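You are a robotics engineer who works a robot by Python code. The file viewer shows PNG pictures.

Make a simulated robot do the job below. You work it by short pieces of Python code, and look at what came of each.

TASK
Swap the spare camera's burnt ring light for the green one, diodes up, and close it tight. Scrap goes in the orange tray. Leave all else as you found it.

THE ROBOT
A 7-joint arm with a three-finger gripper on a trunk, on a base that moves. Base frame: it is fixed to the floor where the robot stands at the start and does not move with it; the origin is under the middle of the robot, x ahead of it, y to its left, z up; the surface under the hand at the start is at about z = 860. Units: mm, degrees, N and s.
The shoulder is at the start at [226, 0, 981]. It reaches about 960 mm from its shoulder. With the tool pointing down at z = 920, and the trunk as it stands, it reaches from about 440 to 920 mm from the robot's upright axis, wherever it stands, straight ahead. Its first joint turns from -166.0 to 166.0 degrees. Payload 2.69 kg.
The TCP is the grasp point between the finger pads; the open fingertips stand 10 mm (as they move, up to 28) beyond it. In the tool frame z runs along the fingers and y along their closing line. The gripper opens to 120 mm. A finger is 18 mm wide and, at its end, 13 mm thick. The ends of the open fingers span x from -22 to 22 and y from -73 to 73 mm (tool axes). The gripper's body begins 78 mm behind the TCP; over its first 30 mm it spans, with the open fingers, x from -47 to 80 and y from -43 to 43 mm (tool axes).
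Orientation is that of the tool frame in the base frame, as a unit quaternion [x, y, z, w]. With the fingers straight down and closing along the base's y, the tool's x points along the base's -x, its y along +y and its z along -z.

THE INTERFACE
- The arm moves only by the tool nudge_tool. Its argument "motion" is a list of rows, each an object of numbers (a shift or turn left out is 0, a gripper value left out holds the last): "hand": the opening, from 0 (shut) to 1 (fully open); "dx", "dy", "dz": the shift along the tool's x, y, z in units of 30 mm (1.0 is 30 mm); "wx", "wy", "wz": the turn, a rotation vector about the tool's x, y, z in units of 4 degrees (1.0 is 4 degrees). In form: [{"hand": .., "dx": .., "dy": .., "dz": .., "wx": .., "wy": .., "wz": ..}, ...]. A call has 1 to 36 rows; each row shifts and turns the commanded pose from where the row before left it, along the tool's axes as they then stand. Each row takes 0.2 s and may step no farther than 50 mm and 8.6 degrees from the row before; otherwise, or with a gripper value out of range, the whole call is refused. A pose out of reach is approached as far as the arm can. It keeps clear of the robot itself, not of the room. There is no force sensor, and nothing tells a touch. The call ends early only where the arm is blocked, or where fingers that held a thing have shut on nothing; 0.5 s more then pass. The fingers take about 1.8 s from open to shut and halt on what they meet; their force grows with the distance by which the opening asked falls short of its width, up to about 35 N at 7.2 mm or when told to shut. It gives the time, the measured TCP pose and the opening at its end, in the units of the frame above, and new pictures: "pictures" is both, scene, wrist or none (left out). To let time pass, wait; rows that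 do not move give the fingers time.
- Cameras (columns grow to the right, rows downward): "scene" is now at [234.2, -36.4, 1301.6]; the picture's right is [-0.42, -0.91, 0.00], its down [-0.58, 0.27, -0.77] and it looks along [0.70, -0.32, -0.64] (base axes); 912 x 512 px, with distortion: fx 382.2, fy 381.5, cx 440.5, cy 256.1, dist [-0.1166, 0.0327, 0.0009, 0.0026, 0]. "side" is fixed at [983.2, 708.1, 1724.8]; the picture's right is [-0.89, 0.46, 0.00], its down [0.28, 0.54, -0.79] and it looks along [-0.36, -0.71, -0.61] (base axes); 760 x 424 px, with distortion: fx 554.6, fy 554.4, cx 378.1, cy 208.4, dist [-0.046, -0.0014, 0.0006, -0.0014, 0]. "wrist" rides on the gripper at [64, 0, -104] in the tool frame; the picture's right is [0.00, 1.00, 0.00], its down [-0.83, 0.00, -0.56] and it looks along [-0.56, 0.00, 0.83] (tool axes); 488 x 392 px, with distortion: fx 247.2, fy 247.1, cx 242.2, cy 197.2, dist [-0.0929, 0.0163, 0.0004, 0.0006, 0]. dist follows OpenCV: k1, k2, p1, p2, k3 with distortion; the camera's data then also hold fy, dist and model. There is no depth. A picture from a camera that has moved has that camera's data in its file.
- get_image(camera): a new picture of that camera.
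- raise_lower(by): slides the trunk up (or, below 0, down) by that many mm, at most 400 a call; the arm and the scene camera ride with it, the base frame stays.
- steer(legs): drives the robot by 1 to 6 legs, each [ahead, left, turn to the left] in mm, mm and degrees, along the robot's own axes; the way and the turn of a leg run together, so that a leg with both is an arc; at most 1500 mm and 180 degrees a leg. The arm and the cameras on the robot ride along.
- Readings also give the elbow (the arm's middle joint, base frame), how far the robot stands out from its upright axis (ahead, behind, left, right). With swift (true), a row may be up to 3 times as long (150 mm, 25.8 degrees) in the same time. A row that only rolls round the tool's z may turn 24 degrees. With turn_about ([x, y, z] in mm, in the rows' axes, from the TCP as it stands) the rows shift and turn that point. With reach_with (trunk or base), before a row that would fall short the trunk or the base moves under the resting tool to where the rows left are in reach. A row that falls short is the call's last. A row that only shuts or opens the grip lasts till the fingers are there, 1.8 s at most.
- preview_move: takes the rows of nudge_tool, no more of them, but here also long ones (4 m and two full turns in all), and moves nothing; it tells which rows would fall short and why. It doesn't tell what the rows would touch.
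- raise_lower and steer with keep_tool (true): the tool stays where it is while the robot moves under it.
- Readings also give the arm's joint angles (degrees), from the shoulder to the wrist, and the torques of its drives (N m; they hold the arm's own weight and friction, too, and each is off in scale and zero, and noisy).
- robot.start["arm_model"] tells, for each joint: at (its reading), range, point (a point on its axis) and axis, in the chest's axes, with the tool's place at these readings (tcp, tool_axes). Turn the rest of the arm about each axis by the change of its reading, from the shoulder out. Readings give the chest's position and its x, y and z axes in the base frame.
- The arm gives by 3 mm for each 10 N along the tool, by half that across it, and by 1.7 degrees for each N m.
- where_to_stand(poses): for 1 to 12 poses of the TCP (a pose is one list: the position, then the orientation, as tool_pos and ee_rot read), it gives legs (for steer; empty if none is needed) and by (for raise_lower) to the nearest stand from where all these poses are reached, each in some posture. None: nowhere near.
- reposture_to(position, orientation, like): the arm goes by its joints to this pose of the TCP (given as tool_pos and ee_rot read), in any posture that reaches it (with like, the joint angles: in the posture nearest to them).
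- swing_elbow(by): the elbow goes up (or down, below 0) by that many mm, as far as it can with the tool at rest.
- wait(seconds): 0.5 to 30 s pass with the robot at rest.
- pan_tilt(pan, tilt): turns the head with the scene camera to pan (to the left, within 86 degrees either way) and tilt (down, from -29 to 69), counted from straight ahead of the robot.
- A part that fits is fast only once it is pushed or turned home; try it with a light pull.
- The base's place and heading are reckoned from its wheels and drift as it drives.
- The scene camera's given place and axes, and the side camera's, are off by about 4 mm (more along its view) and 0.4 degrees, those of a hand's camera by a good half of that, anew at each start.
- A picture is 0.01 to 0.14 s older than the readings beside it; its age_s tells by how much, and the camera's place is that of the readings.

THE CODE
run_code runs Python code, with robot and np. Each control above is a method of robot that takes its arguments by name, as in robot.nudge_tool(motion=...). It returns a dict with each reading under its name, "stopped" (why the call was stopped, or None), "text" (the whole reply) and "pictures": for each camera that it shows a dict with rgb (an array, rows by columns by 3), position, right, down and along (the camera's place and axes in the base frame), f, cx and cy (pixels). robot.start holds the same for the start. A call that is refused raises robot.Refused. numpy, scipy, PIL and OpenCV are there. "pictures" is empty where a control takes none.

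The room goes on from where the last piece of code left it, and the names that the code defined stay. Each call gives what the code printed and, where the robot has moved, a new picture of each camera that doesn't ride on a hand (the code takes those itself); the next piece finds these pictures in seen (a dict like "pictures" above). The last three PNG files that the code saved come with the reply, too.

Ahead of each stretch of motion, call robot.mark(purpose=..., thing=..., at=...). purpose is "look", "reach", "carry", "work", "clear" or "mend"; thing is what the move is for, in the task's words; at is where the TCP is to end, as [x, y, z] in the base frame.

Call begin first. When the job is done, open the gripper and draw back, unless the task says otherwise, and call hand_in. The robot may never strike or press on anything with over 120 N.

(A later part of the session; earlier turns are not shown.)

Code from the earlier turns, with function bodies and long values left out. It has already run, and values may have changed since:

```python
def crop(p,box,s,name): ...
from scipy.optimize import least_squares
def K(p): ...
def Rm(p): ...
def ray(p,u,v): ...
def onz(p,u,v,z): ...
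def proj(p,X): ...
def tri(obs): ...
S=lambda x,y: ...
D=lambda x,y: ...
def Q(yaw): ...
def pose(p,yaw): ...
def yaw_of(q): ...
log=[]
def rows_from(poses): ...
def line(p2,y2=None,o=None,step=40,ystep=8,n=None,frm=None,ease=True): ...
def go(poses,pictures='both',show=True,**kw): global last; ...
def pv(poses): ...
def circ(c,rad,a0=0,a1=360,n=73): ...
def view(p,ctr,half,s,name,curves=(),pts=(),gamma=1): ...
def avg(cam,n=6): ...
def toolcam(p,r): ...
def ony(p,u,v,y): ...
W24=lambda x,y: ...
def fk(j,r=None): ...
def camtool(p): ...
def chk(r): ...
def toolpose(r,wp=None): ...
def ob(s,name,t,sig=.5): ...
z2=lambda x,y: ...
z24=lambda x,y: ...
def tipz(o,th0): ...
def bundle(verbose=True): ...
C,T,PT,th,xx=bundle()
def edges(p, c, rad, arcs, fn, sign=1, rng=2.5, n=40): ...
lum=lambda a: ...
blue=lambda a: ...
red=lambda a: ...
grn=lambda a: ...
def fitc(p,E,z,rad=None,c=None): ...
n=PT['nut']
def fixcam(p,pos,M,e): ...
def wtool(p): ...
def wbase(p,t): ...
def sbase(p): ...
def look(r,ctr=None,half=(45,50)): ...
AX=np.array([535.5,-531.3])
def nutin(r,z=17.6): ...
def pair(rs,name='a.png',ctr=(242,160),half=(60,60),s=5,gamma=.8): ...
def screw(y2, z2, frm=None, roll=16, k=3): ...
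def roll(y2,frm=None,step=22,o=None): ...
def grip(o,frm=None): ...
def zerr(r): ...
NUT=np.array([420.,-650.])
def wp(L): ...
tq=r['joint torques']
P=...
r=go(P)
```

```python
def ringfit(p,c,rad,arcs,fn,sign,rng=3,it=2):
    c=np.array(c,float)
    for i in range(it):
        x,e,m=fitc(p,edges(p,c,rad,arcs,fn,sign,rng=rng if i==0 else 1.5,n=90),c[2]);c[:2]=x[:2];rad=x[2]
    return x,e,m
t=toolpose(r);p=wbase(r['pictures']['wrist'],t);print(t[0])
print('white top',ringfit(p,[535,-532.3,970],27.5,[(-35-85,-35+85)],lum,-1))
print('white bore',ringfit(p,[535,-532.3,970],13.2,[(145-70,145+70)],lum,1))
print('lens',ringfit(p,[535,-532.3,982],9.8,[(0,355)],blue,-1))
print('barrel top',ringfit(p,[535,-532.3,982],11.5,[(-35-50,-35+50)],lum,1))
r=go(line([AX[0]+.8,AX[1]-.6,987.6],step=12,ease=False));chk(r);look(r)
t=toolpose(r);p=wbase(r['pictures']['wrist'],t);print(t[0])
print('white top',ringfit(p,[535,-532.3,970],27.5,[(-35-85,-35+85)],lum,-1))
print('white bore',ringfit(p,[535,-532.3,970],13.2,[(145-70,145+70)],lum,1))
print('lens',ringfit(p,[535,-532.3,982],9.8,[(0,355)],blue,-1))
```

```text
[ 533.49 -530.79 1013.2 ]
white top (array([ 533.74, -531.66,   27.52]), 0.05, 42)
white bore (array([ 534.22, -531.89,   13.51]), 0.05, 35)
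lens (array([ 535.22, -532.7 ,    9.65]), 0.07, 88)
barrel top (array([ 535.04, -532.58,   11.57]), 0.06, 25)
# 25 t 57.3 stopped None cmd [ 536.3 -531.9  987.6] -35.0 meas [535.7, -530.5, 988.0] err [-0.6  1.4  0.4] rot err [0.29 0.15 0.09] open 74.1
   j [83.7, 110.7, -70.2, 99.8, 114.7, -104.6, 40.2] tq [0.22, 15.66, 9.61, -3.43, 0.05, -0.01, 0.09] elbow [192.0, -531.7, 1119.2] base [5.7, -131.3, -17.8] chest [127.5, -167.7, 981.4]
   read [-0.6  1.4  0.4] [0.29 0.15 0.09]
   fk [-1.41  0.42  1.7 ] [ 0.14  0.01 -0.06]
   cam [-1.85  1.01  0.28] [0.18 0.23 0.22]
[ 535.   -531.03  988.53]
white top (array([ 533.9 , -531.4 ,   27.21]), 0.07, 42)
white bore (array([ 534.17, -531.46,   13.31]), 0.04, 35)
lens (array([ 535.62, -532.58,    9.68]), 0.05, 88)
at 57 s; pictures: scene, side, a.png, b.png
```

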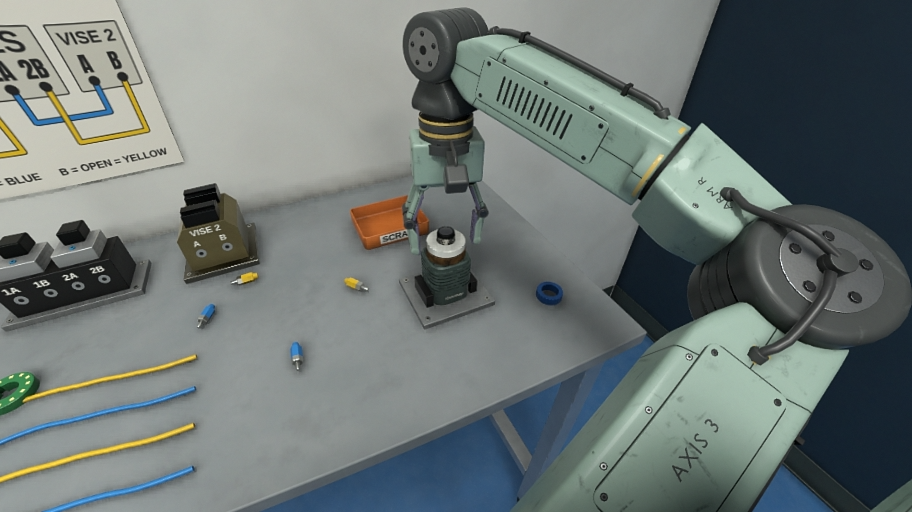

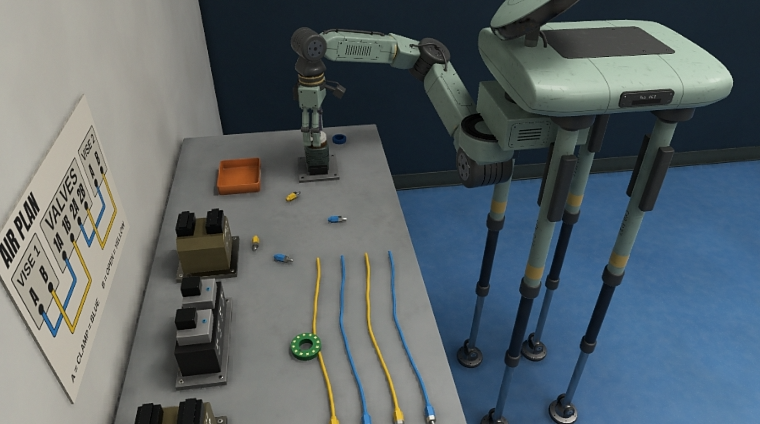

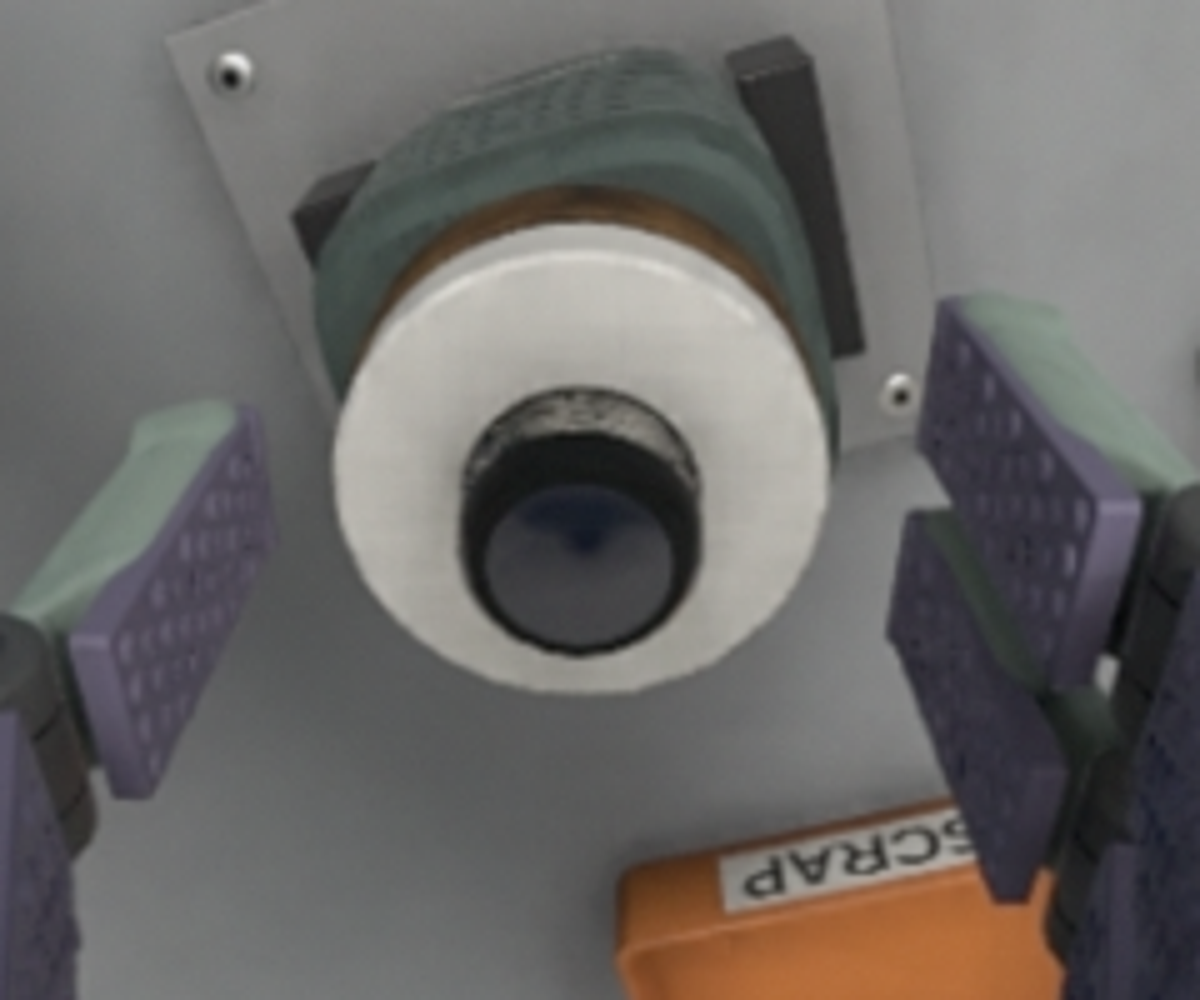

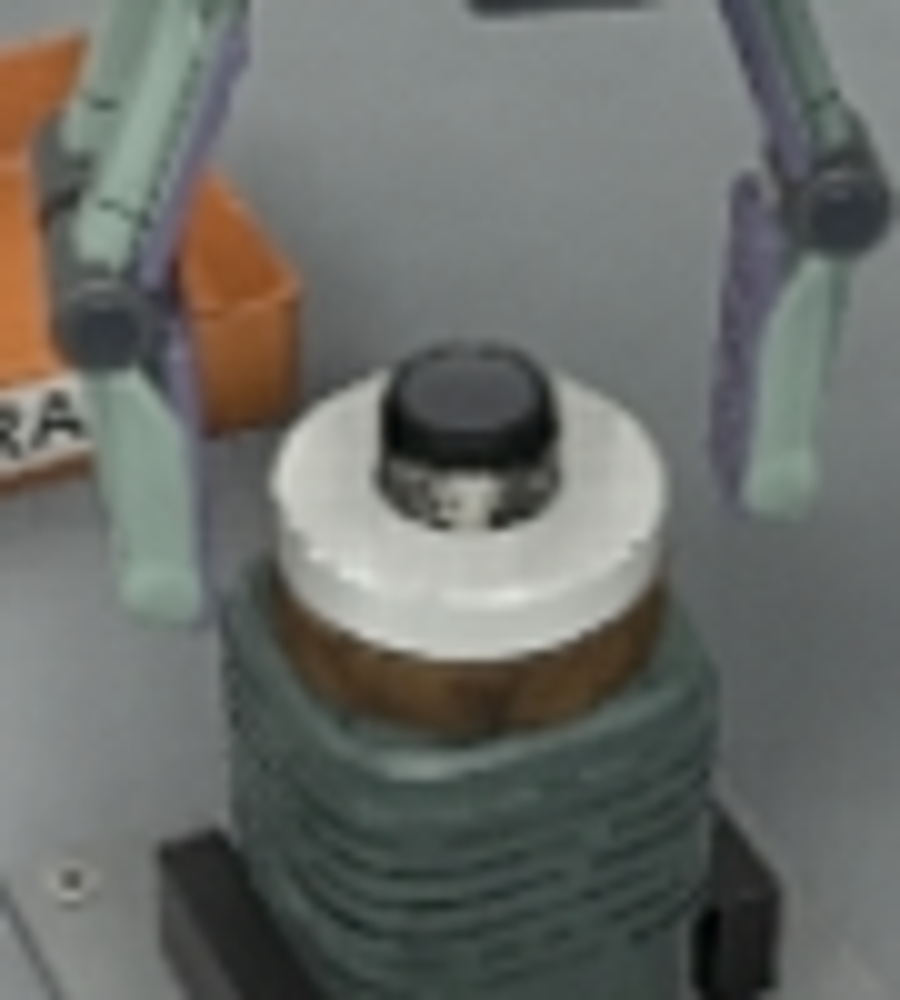

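```python
p=wtool(log[22]['pictures']['wrist']);bl=lambda a:a[...,2]-a[...,0]
print('nut bore bottom z',fitc(p,edges(p,[1,0,30],13.3,[(130,230)],red,-1),30,13.3,np.array([1.0,0.05])),'top 17.1')
P=line([536.2,-532.9,986.8],n=1);P+=grip(46,P[-1])
r=go(P);chk(r)
if 52<r['opening']<58:
    WH=np.array([512.,-692.])
    robot.mark(purpose='carry',thing='white diffuser ring, set aside on the table',at=[*WH,888])
    r=go(line([536.2,-532.9,1022],step=9));chk(r)
look(r);pair([log[-2],r],'c.png')
```

```text
nut bore bottom z (array([-10.52,   0.25,  29.66]), 0.04, 11) top 17.1
# 26 t 58.7 stopped None cmd [ 536.2 -532.9  986.8] -35.0 meas [536.0, -533.6, 987.3] err [-0.2 -0.7  0.5] rot err [ 0.18  0.18 -0.02] open 53.7
   j [83.7, 110.5, -70.3, 99.7, 114.6, -104.6, 40.0] tq [0.36, 15.56, 9.65, -3.41, 0.06, -0.1, 0.14] elbow [192.0, -531.7, 1119.2] base [5.7, -131.3, -17.8] chest [127.5, -167.7, 981.4]
   read [-0.2 -0.7  0.5] [ 0.18  0.18 -0.02]
   fk [-1.38  0.33  1.21] [ 0.29  0.01 -0.01]
   cam [-1.84  0.76  0.33] [0.3  0.2  0.14]
# 27 t 60.1 stopped None cmd [ 536.2 -532.9 1022. ] -35.0 meas [534.3, -533.4, 1023.6] err [-1.9 -0.5  1.6] rot err [ 0.14  0.07 -0.02] open 53.7
   j [83.0, 113.4, -68.4, 95.7, 116.9, -107.3, 38.7] tq [-0.68, 16.18, 9.47, -3.87, 0.12, -0.1, 0.12] elbow [194.9, -523.1, 1137.7] base [5.7, -131.4, -17.8] chest [127.8, -168.2, 982.1]
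   read [-1.9 -0.5  1.6] [ 0.14  0.07 -0.02]
   fk [-1.91 -1.36  1.48] [ 0.22  0.05 -0.13]
   cam [-3.23 -0.7  -0.18] [0.3  0.21 0.19]
at 60 s; pictures: scene, side, a.png, b.png, c.png
```

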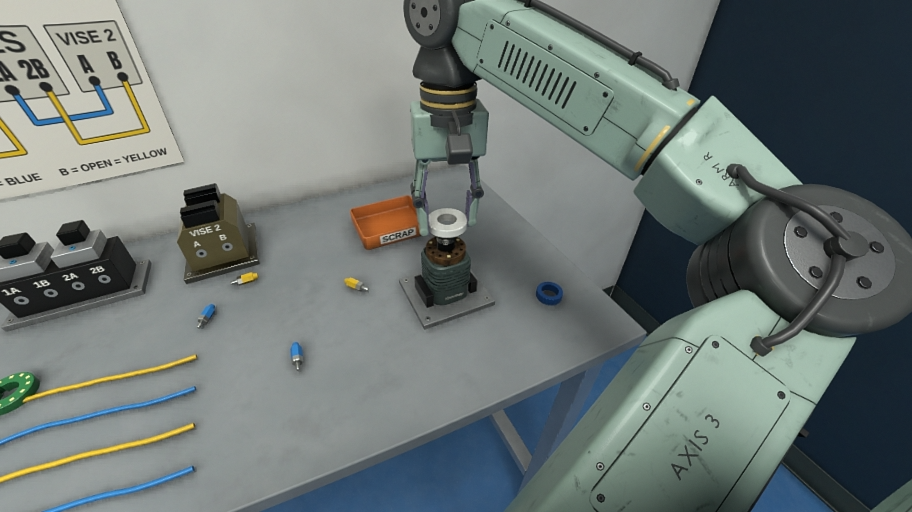

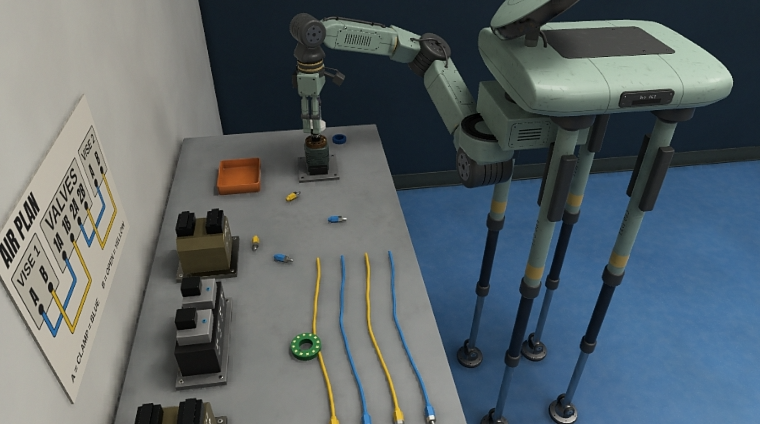

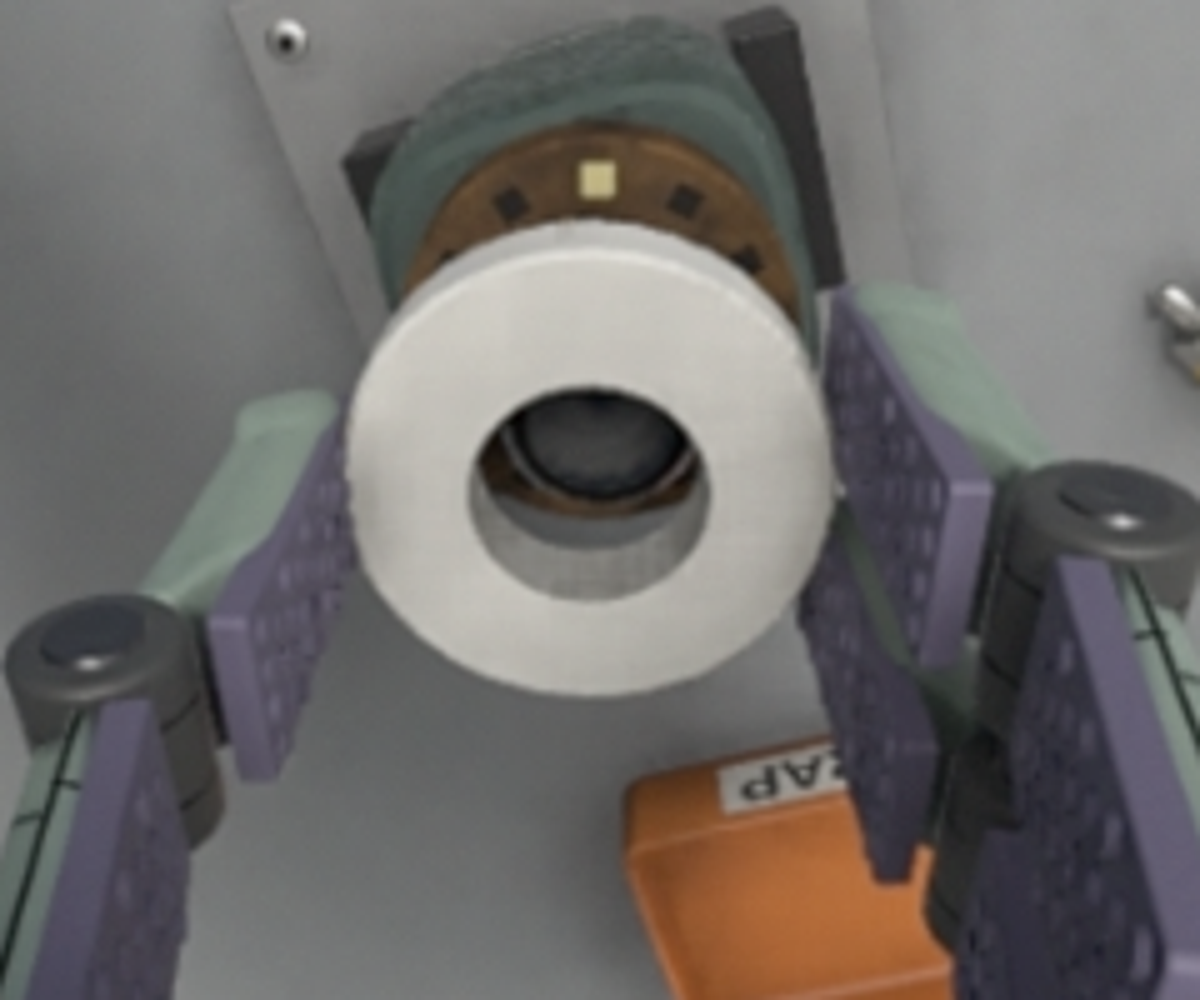

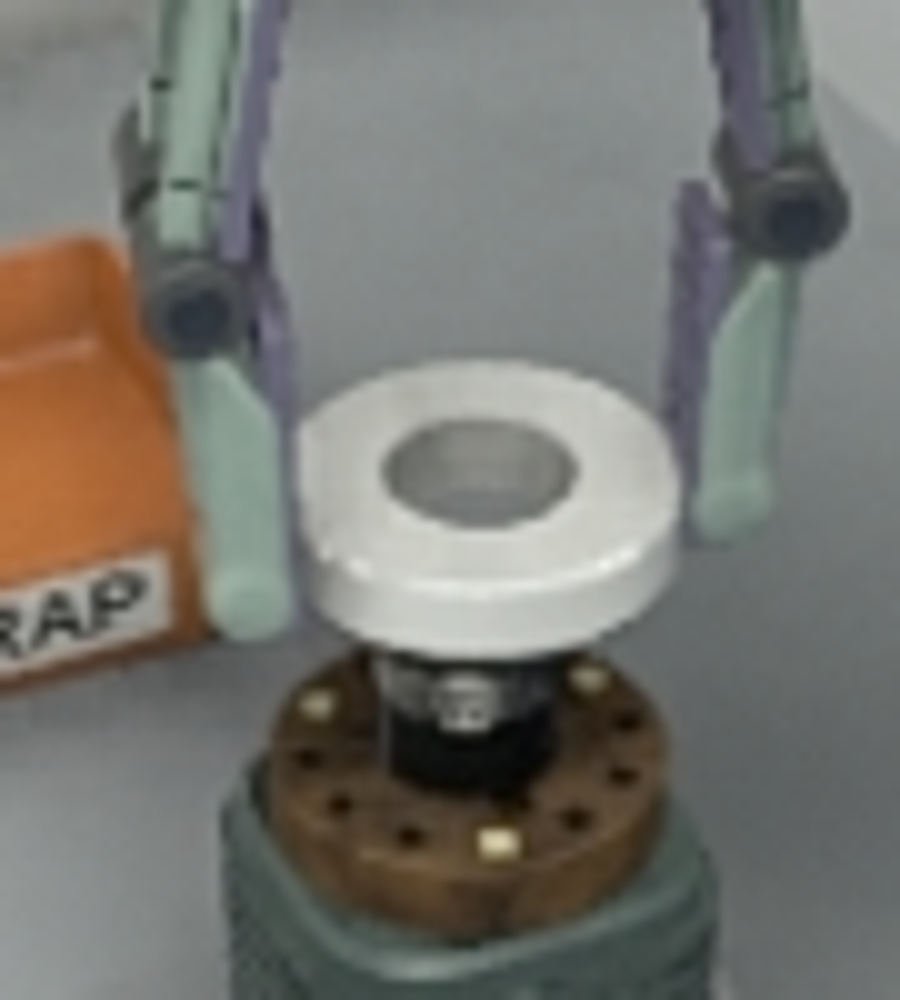

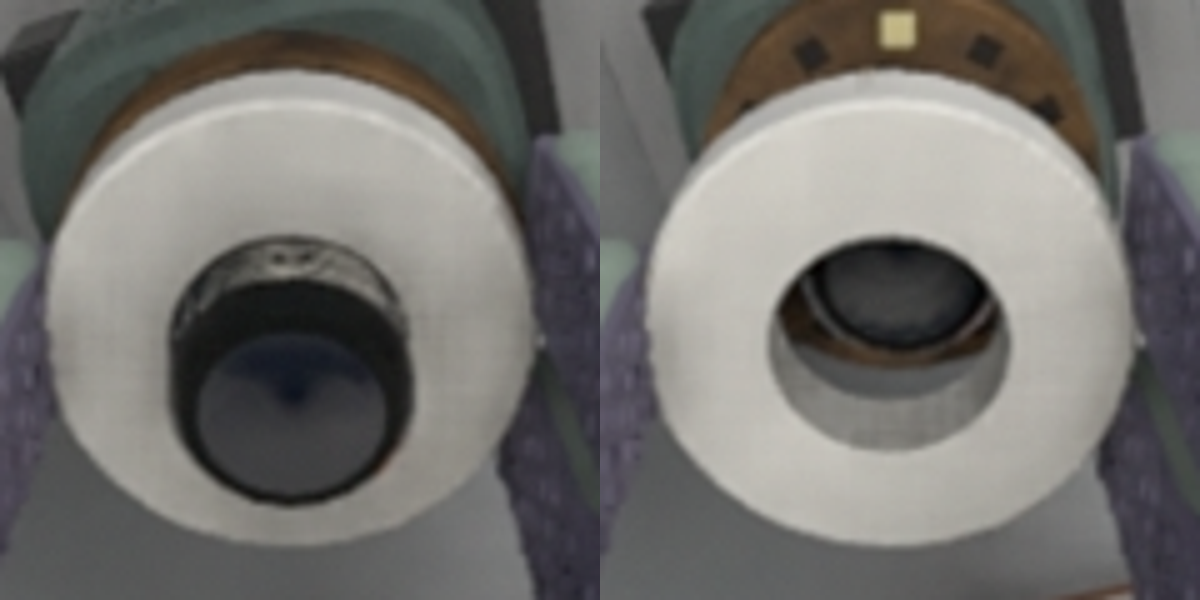

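```python
P=wp([(535,-540,1028,-35),(531,-568,1031,-35),(526,-606,1026,-35),(520,-644,1005,-35),(515,-674,968,-35),(512.5,-689,928,-35),(*WH,903,-35),(*WH,893,-35),(*WH,890,-35),(*WH,888.3,-35)])
pv(P);r=go(P);chk(r)
def borein(r,z=18,fn=lum,arcs=[(0,355)]):
    p=wtool(r['pictures']['wrist'] if 'pictures' in r else r)
    x=ringfit(p,[0.5,0,z],13.26,arcs,fn,1)[0]
    E=edges(p,[x[0],x[1],z],x[2],arcs,fn,n=72,rng=1.5)
    return fitc(p,E,z),fitc(p,E,z,13.26)
print(borein(log[27]),borein(r))
pair([log[-2],r],'a.png')
s3=sbase(avg('scene',4));V3=view(s3,n-[0,0,20],32,15,'c.png',gamma=.55)
```

```text
every row is in reach
# 28 t 62.4 stopped None cmd [ 512.  -692.   888.3] -35.0 meas [510.3, -692.5, 889.7] err [-1.7 -0.5  1.4] rot err [ 0.07  0.22 -0.02] open 53.7
   j [83.8, 101.0, -80.9, 81.9, 99.7, -100.5, 17.1] tq [-0.72, 20.35, 10.56, -1.54, 0.11, -0.15, 0.15] elbow [185.1, -548.3, 1055.8] base [5.7, -131.3, -17.8] chest [128.3, -168.6, 980.5]
   read [-1.7 -0.5  1.4] [ 0.07  0.22 -0.02]
   fk [-0.79 -1.46  1.83] [-0.04  0.11 -0.08]
   cam [-0.17 -0.78  1.4 ] [0.1  0.04 0.26]
((array([ 0.47,  0.01, 13.38]), 0.05, 71), (array([ 1.03,  0.02, 16.94]), 0.05, 71)) ((array([ 0.49, -0.02, 13.4 ]), 0.05, 71), (array([ 1.16, -0.  , 16.73]), 0.05, 71))
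at 62 s; pictures: scene, side, a.png, c.png
```

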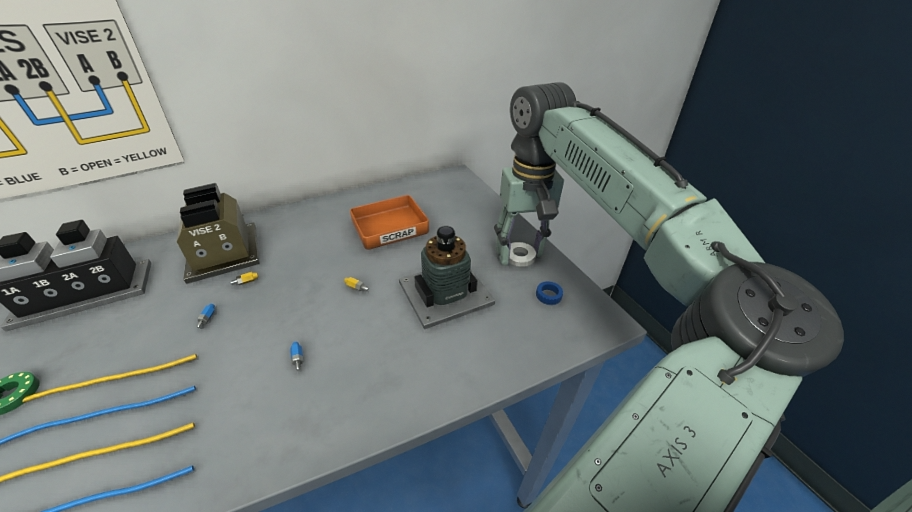

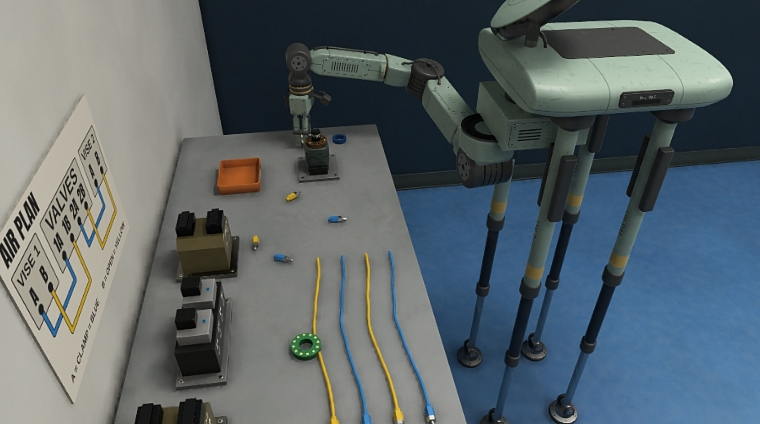

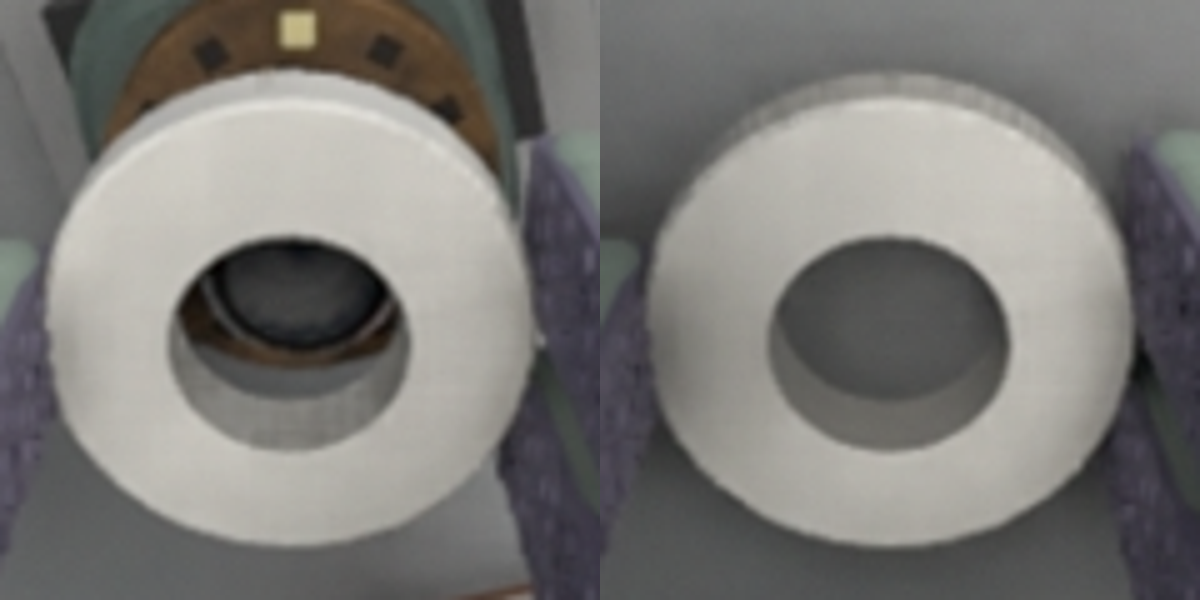

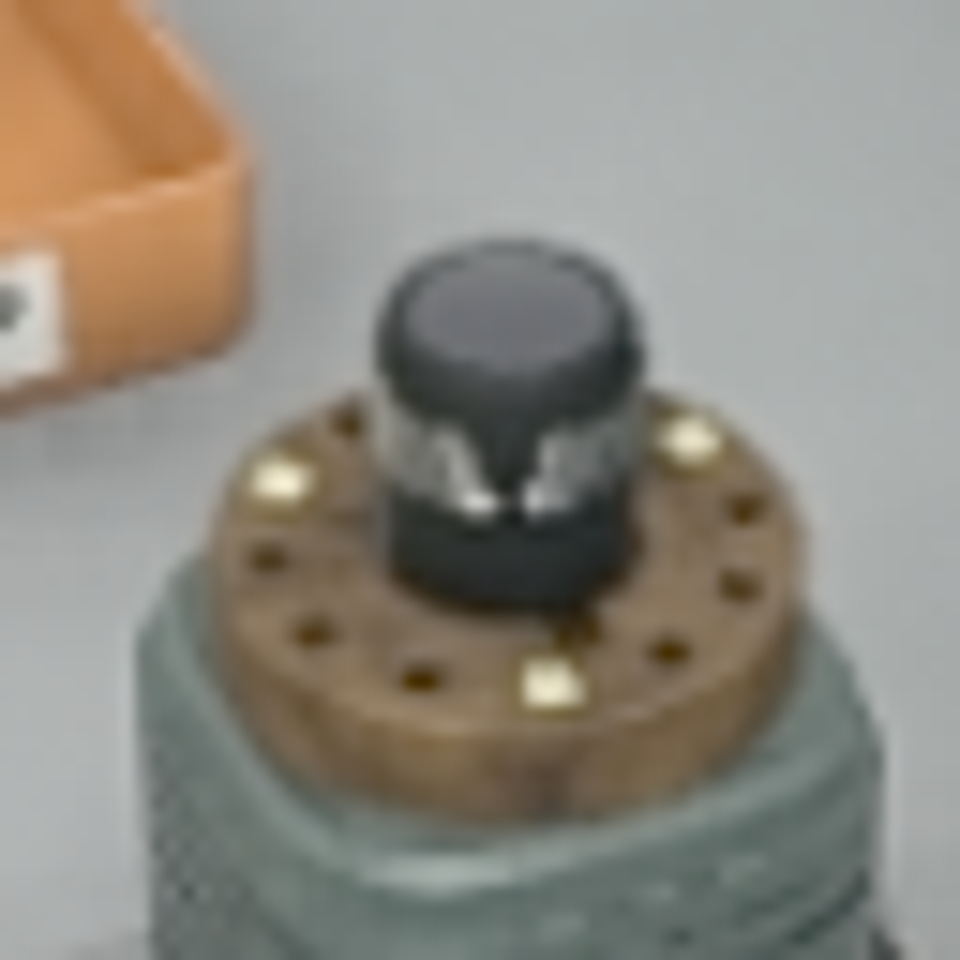

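```python
robot.mark(purpose='clear',thing='white diffuser ring',at=[*WH,915])
r=go(grip(72));chk(r);print(borein(r))
robot.mark(purpose='reach',thing='burnt ring light',at=[536,-532.4,974.5])
AX=np.array([536.2,-532.4])
P=wp([(*WH,896,-35),(*WH,916,-35),(513,-688,956,-33),(516,-670,996,-30),(521,-632,1022,-27),(527,-590,1028,-24),(533,-552,1026,-21),(*AX,1018,-18),(*AX,1004,-18),(*AX,996,-18)])
pv(P);r=go(P);chk(r);look(r);w4=avg('wrist',4);pair([w4],'c.png',half=(45,45),ctr=(240,150),s=11,gamma=.5)
```

```text
# 29 t 63.2 stopped None cmd [ 512.  -692.   888.3] -35.0 meas [510.7, -692.3, 889.7] err [-1.3 -0.3  1.4] rot err [ 0.07  0.22 -0.02] open 72.2
   j [83.8, 101.0, -80.9, 81.9, 99.7, -100.5, 17.1] tq [0.24, 19.85, 10.06, -1.28, 0.06, -0.09, 0.13] elbow [185.6, -547.4, 1054.1] base [5.7, -131.3, -17.8] chest [128.3, -168.6, 980.5]
   read [-1.3 -0.3  1.4] [ 0.07  0.22 -0.02]
   fk [-0.79 -1.46  1.78] [-0.04  0.11 -0.08]
   cam [ 0.21 -0.59  1.39] [0.1  0.04 0.26]
((array([ 0.51,  0.06, 13.36]), 0.05, 71), (array([ 1.  ,  0.07, 17.07]), 0.05, 71))
every row is in reach
# 30 t 65.7 stopped None cmd [ 536.2 -532.4  996. ] -18.0 meas [536.1, -532.4, 998.3] err [-0.1  0.   2.3] rot err [ 0.11 -0.02 -0.3 ] open 72.2
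   j [82.6, 109.6, -68.4, 98.5, 113.8, -107.1, 23.8] tq [-0.21, 15.31, 9.54, -3.15, 0.12, -0.13, 0.07] elbow [196.2, -532.9, 1115.1] base [5.7, -131.3, -17.8] chest [127.0, -167.7, 980.4]
   read [-0.1  0.   2.3] [ 0.11 -0.02 -0.3 ]
   fk [-1.01 -0.41  1.07] [ 0.18  0.05 -0.32]
   cam [-1.1  -0.97  1.25] [ 0.17  0.19 -0.09]
at 66 s; pictures: scene, side, a.png, b.png, c.png
```

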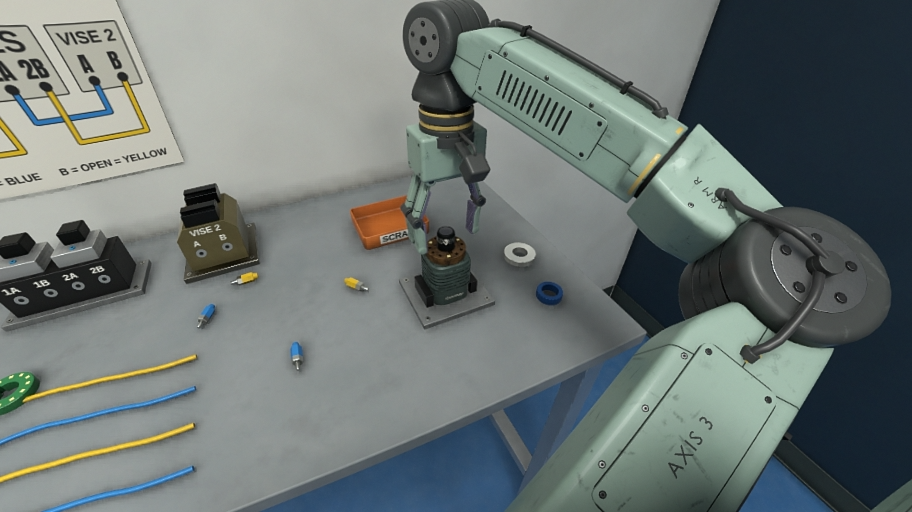

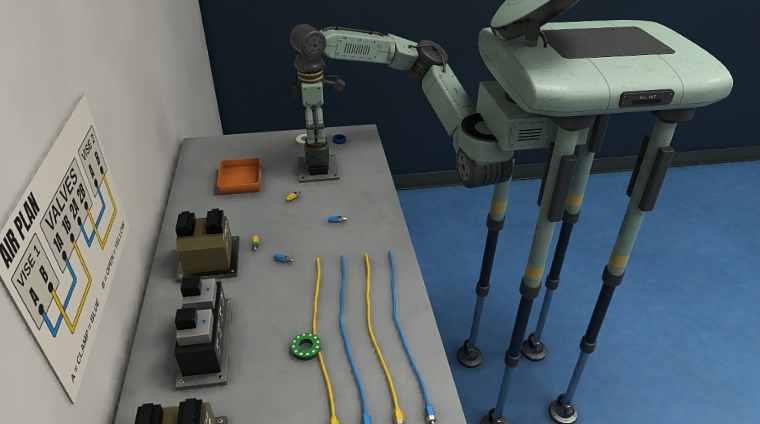

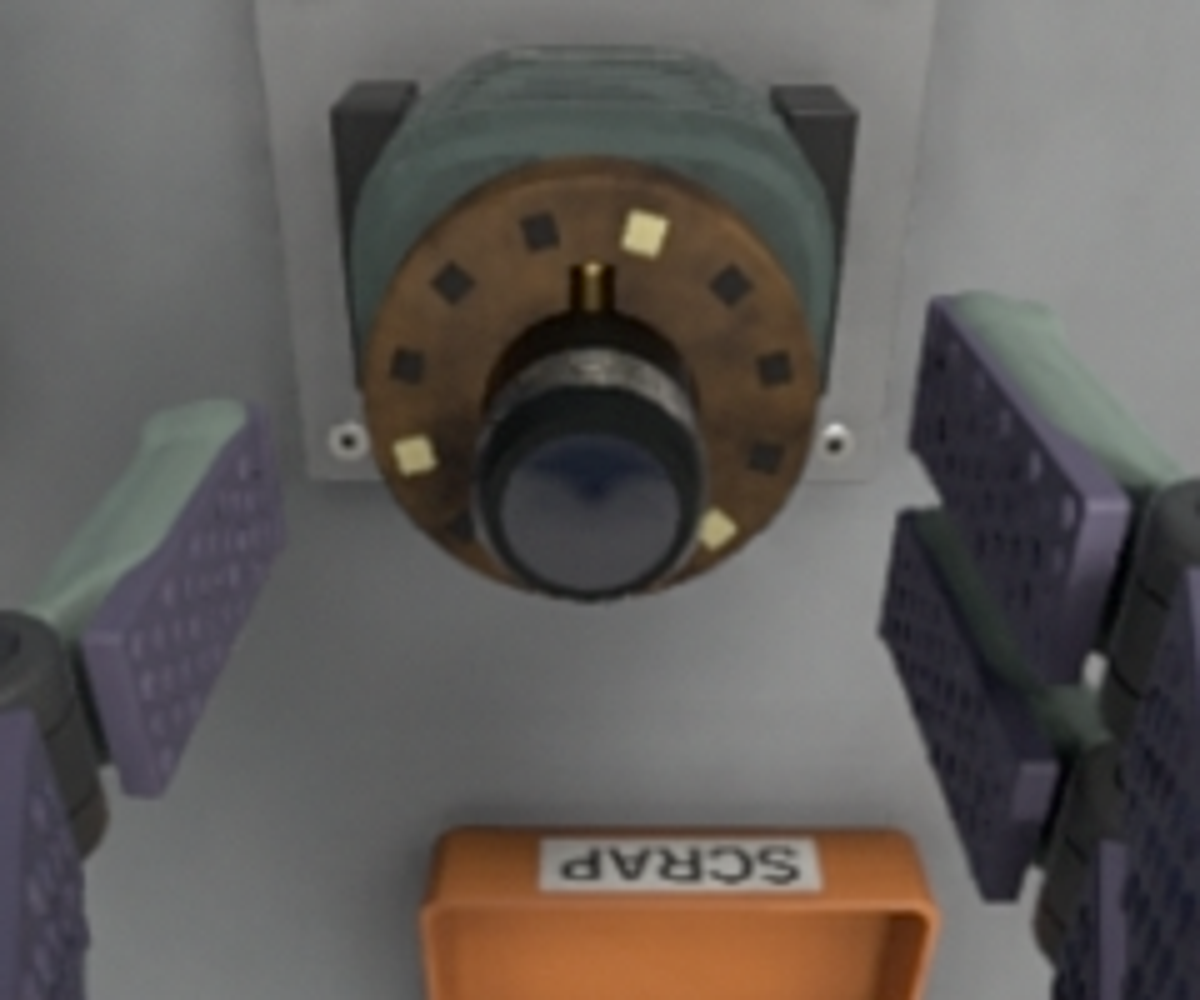

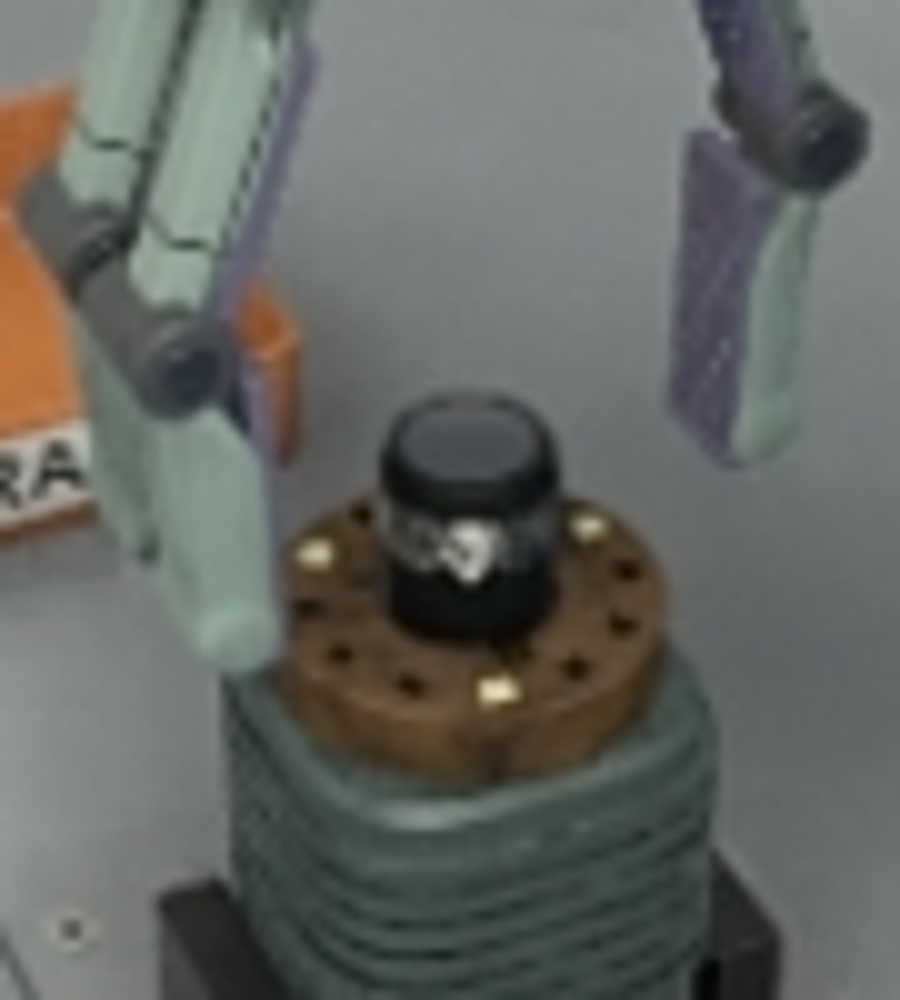

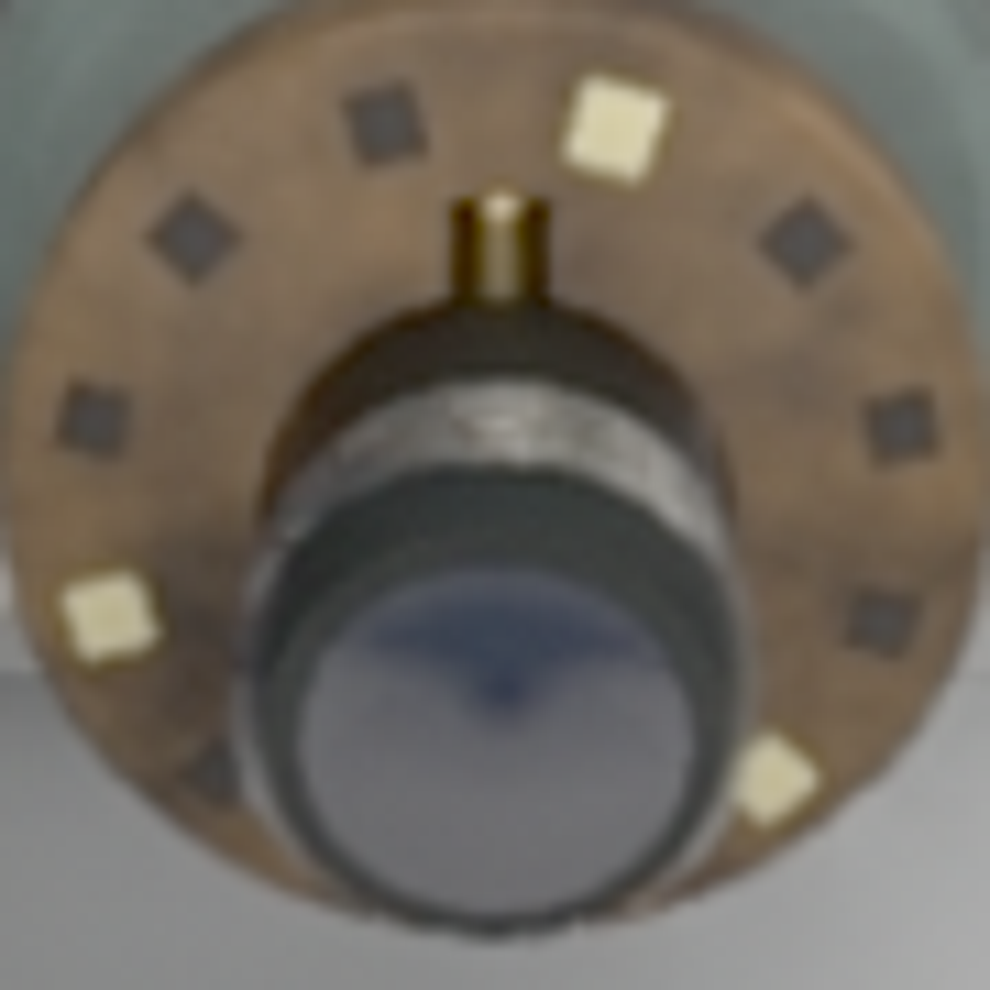

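```python
V4=view(w4,(240,150),45,11,None)
t=toolpose(r);p=wbase(w4,t)
# diode angles from the notch, anticlockwise seen from above
dl={15:(386,124),45:(194,237),75:(94,421),105:(110,616),-15:(616,130),-45:(805,242),-75:(902,428),-105:(883,621),-135:(771,779)}
def fitdiodes(p,dl,x0,rad=None):
    def f(x):
        rr=x[4] if rad is None else rad;zz=x0[2] if rad is None else x[2]
        a=np.radians(x[3]+np.array(list(dl)));X=np.c_[x[0]+rr*np.cos(a),x[1]+rr*np.sin(a),np.full(len(a),zz)]
        return (proj(p,X)-np.array(list(dl.values()))).ravel()
    so=least_squares(f,[*x0,23.5]);return so.x,np.abs(so.fun).mean()
dl={k:V4(*v)[1:] for k,v in dl.items()}
print(t[0],fitdiodes(p,dl,[535,-532,958,162]),fitdiodes(p,dl,[535,-532,958,162],23.5))
print('notch',[onz(p,*V4(*q)[1:],957.5) for q in((452,202),(550,203),(450,295),(549,297))],'pin',onz(p,*V4(501,203)[1:],955))
print('lens',ringfit(p,[535,-532.3,982],9.8,[(0,355)],blue,-1))
P=line([*AX,974.0],step=10,ease=False);P+=[P[-1]]+grip(46,P[-1])
r=go(P);chk(r);look(r)
```

```text
[ 535.42 -532.85  997.47] (array([ 534.  , -532.23, 2188.37,  161.41,   23.24]), np.float64(0.07808056825407858)) (array([ 534.67, -532.46,  956.4 ,  161.41,   23.5 ]), np.float64(0.07808075099525051))
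notch [array([ 515.87, -528.83,  957.5 ]), array([ 517.54, -523.88,  957.5 ]), array([ 520.71, -530.59,  957.5 ]), array([ 522.48, -525.51,  957.5 ])] pin [ 517.46 -526.62  955.  ]
lens (array([ 535.43, -532.67,    9.67]), 0.05, 88)
# 31 t 67.6 stopped None cmd [ 536.2 -532.4  974. ] -18.0 meas [535.7, -532.5, 974.9] err [-0.5 -0.1  0.9] rot err [ 0.23 -0.04 -0.3 ] open 57.6
   j [83.4, 108.2, -70.0, 101.0, 112.6, -105.1, 24.3] tq [0.28, 15.67, 9.52, -3.52, 0.05, -0.12, 0.09] elbow [186.0, -538.4, 1100.6] base [5.7, -131.3, -17.8] chest [127.0, -167.7, 980.4]
   read [-0.5 -0.1  0.9] [ 0.23 -0.04 -0.3 ]
   fk [-1.97  0.04  1.21] [ 0.16  0.08 -0.26]
   cam [-1.74 -0.6   1.53] [ 0.19  0.19 -0.17]
at 68 s; pictures: scene, side, a.png, b.png
```

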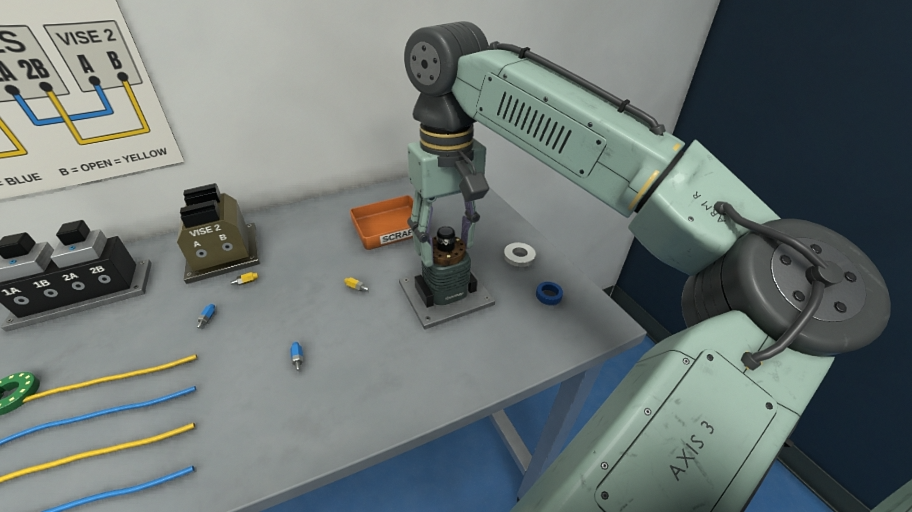

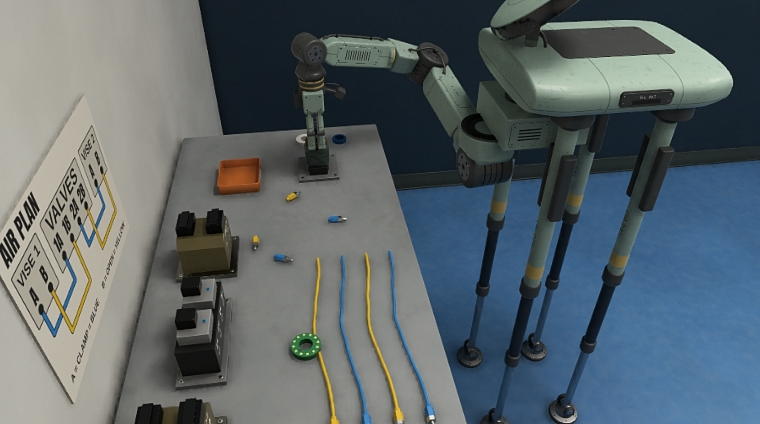

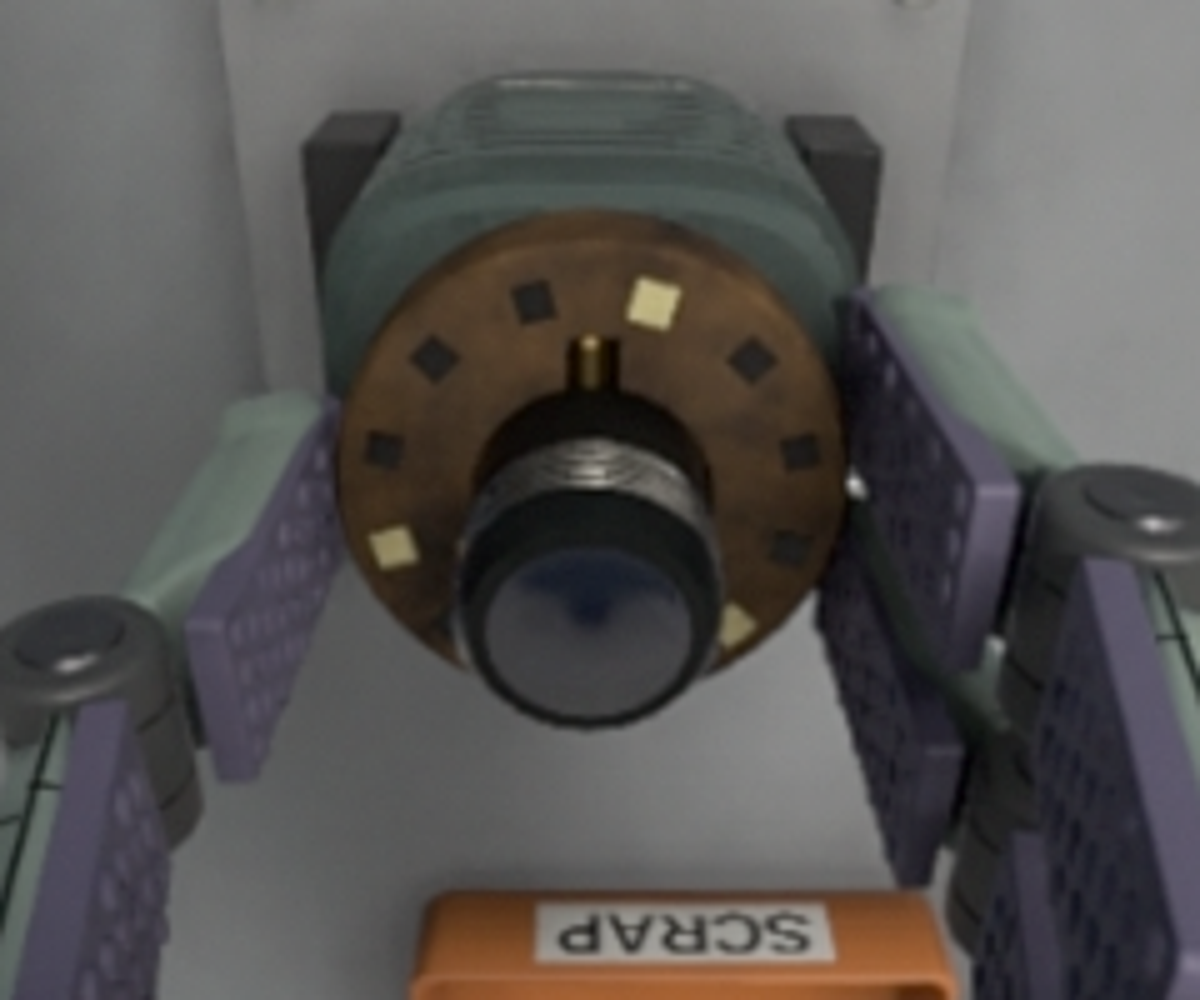

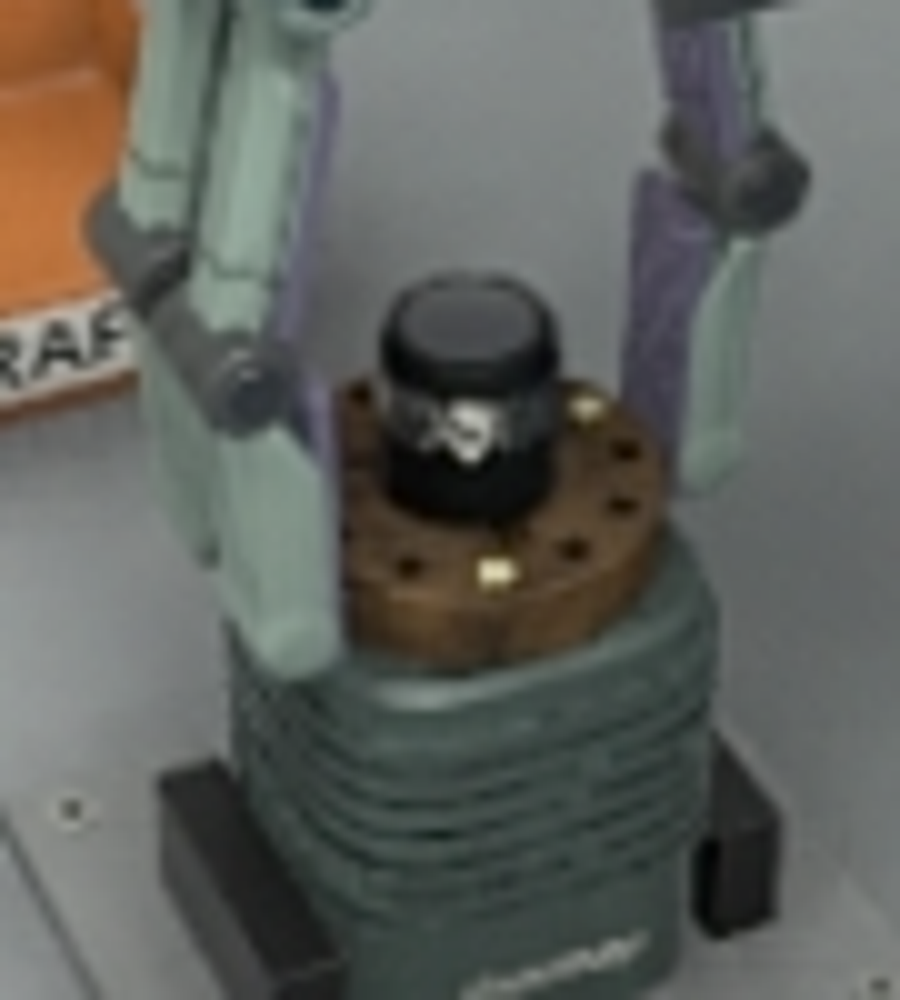

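```python
robot.mark(purpose='carry',thing='burnt ring light, to the orange scrap tray',at=[743,-576,892])
r=go(line([*AX,1024],step=9));chk(r)
t=toolpose(r);p=wbase(r['pictures']['wrist'],t)
cs=[tri([(C['sc'],*S(*a)[1:]),(C['sd'],*D(*b)[1:])])[0] for a,b in(((412,130),(125,303)),((543,278),(358,288)),((197,305),(355,440)))]
cs.append(cs[0]+cs[2]-cs[1]);print(cs,np.mean(cs,0))
view(p,(244,196),(244,196),2,'a.png',pts=cs+[np.mean(cs,0)-[0,0,28]])
view(s3,np.mean(cs,0),50,10,'b.png',pts=cs+[np.mean(cs,0)-[0,0,28]])
view(sbase(r['pictures']['scene']),n-[0,0,15],(35,45),12,'c.png',gamma=.6)
```

```text
# 32 t 69.3 stopped None cmd [ 536.2 -532.4 1024. ] -18.0 meas [536.0, -532.9, 1025.4] err [-0.2 -0.5  1.4] rot err [ 0.23 -0.04 -0.3 ] open 57.6
   j [82.0, 112.1, -67.1, 95.4, 115.8, -108.9, 22.8] tq [0.11, 15.61, 8.7, -3.52, 0.06, -0.14, 0.11] elbow [199.3, -525.6, 1128.2] base [5.7, -131.3, -17.8] chest [127.1, -167.7, 980.0]
   read [-0.2 -0.5  1.4] [ 0.23 -0.04 -0.3 ]
   fk [-0.92 -0.05 -0.42] [ 0.22  0.04 -0.31]
   cam [-1.11 -0.54 -0.89] [0.22 0.1  0.04]
[array([ 775.2, -652.2,  888.9]), array([ 674.2, -617.8,  889.5]), array([ 712.6, -500.5,  887.7]), array([ 813.6, -534.9,  887.1])] [ 743.9  -576.35  888.3 ]
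at 69 s; pictures: scene, side, a.png, b.png, c.png
```

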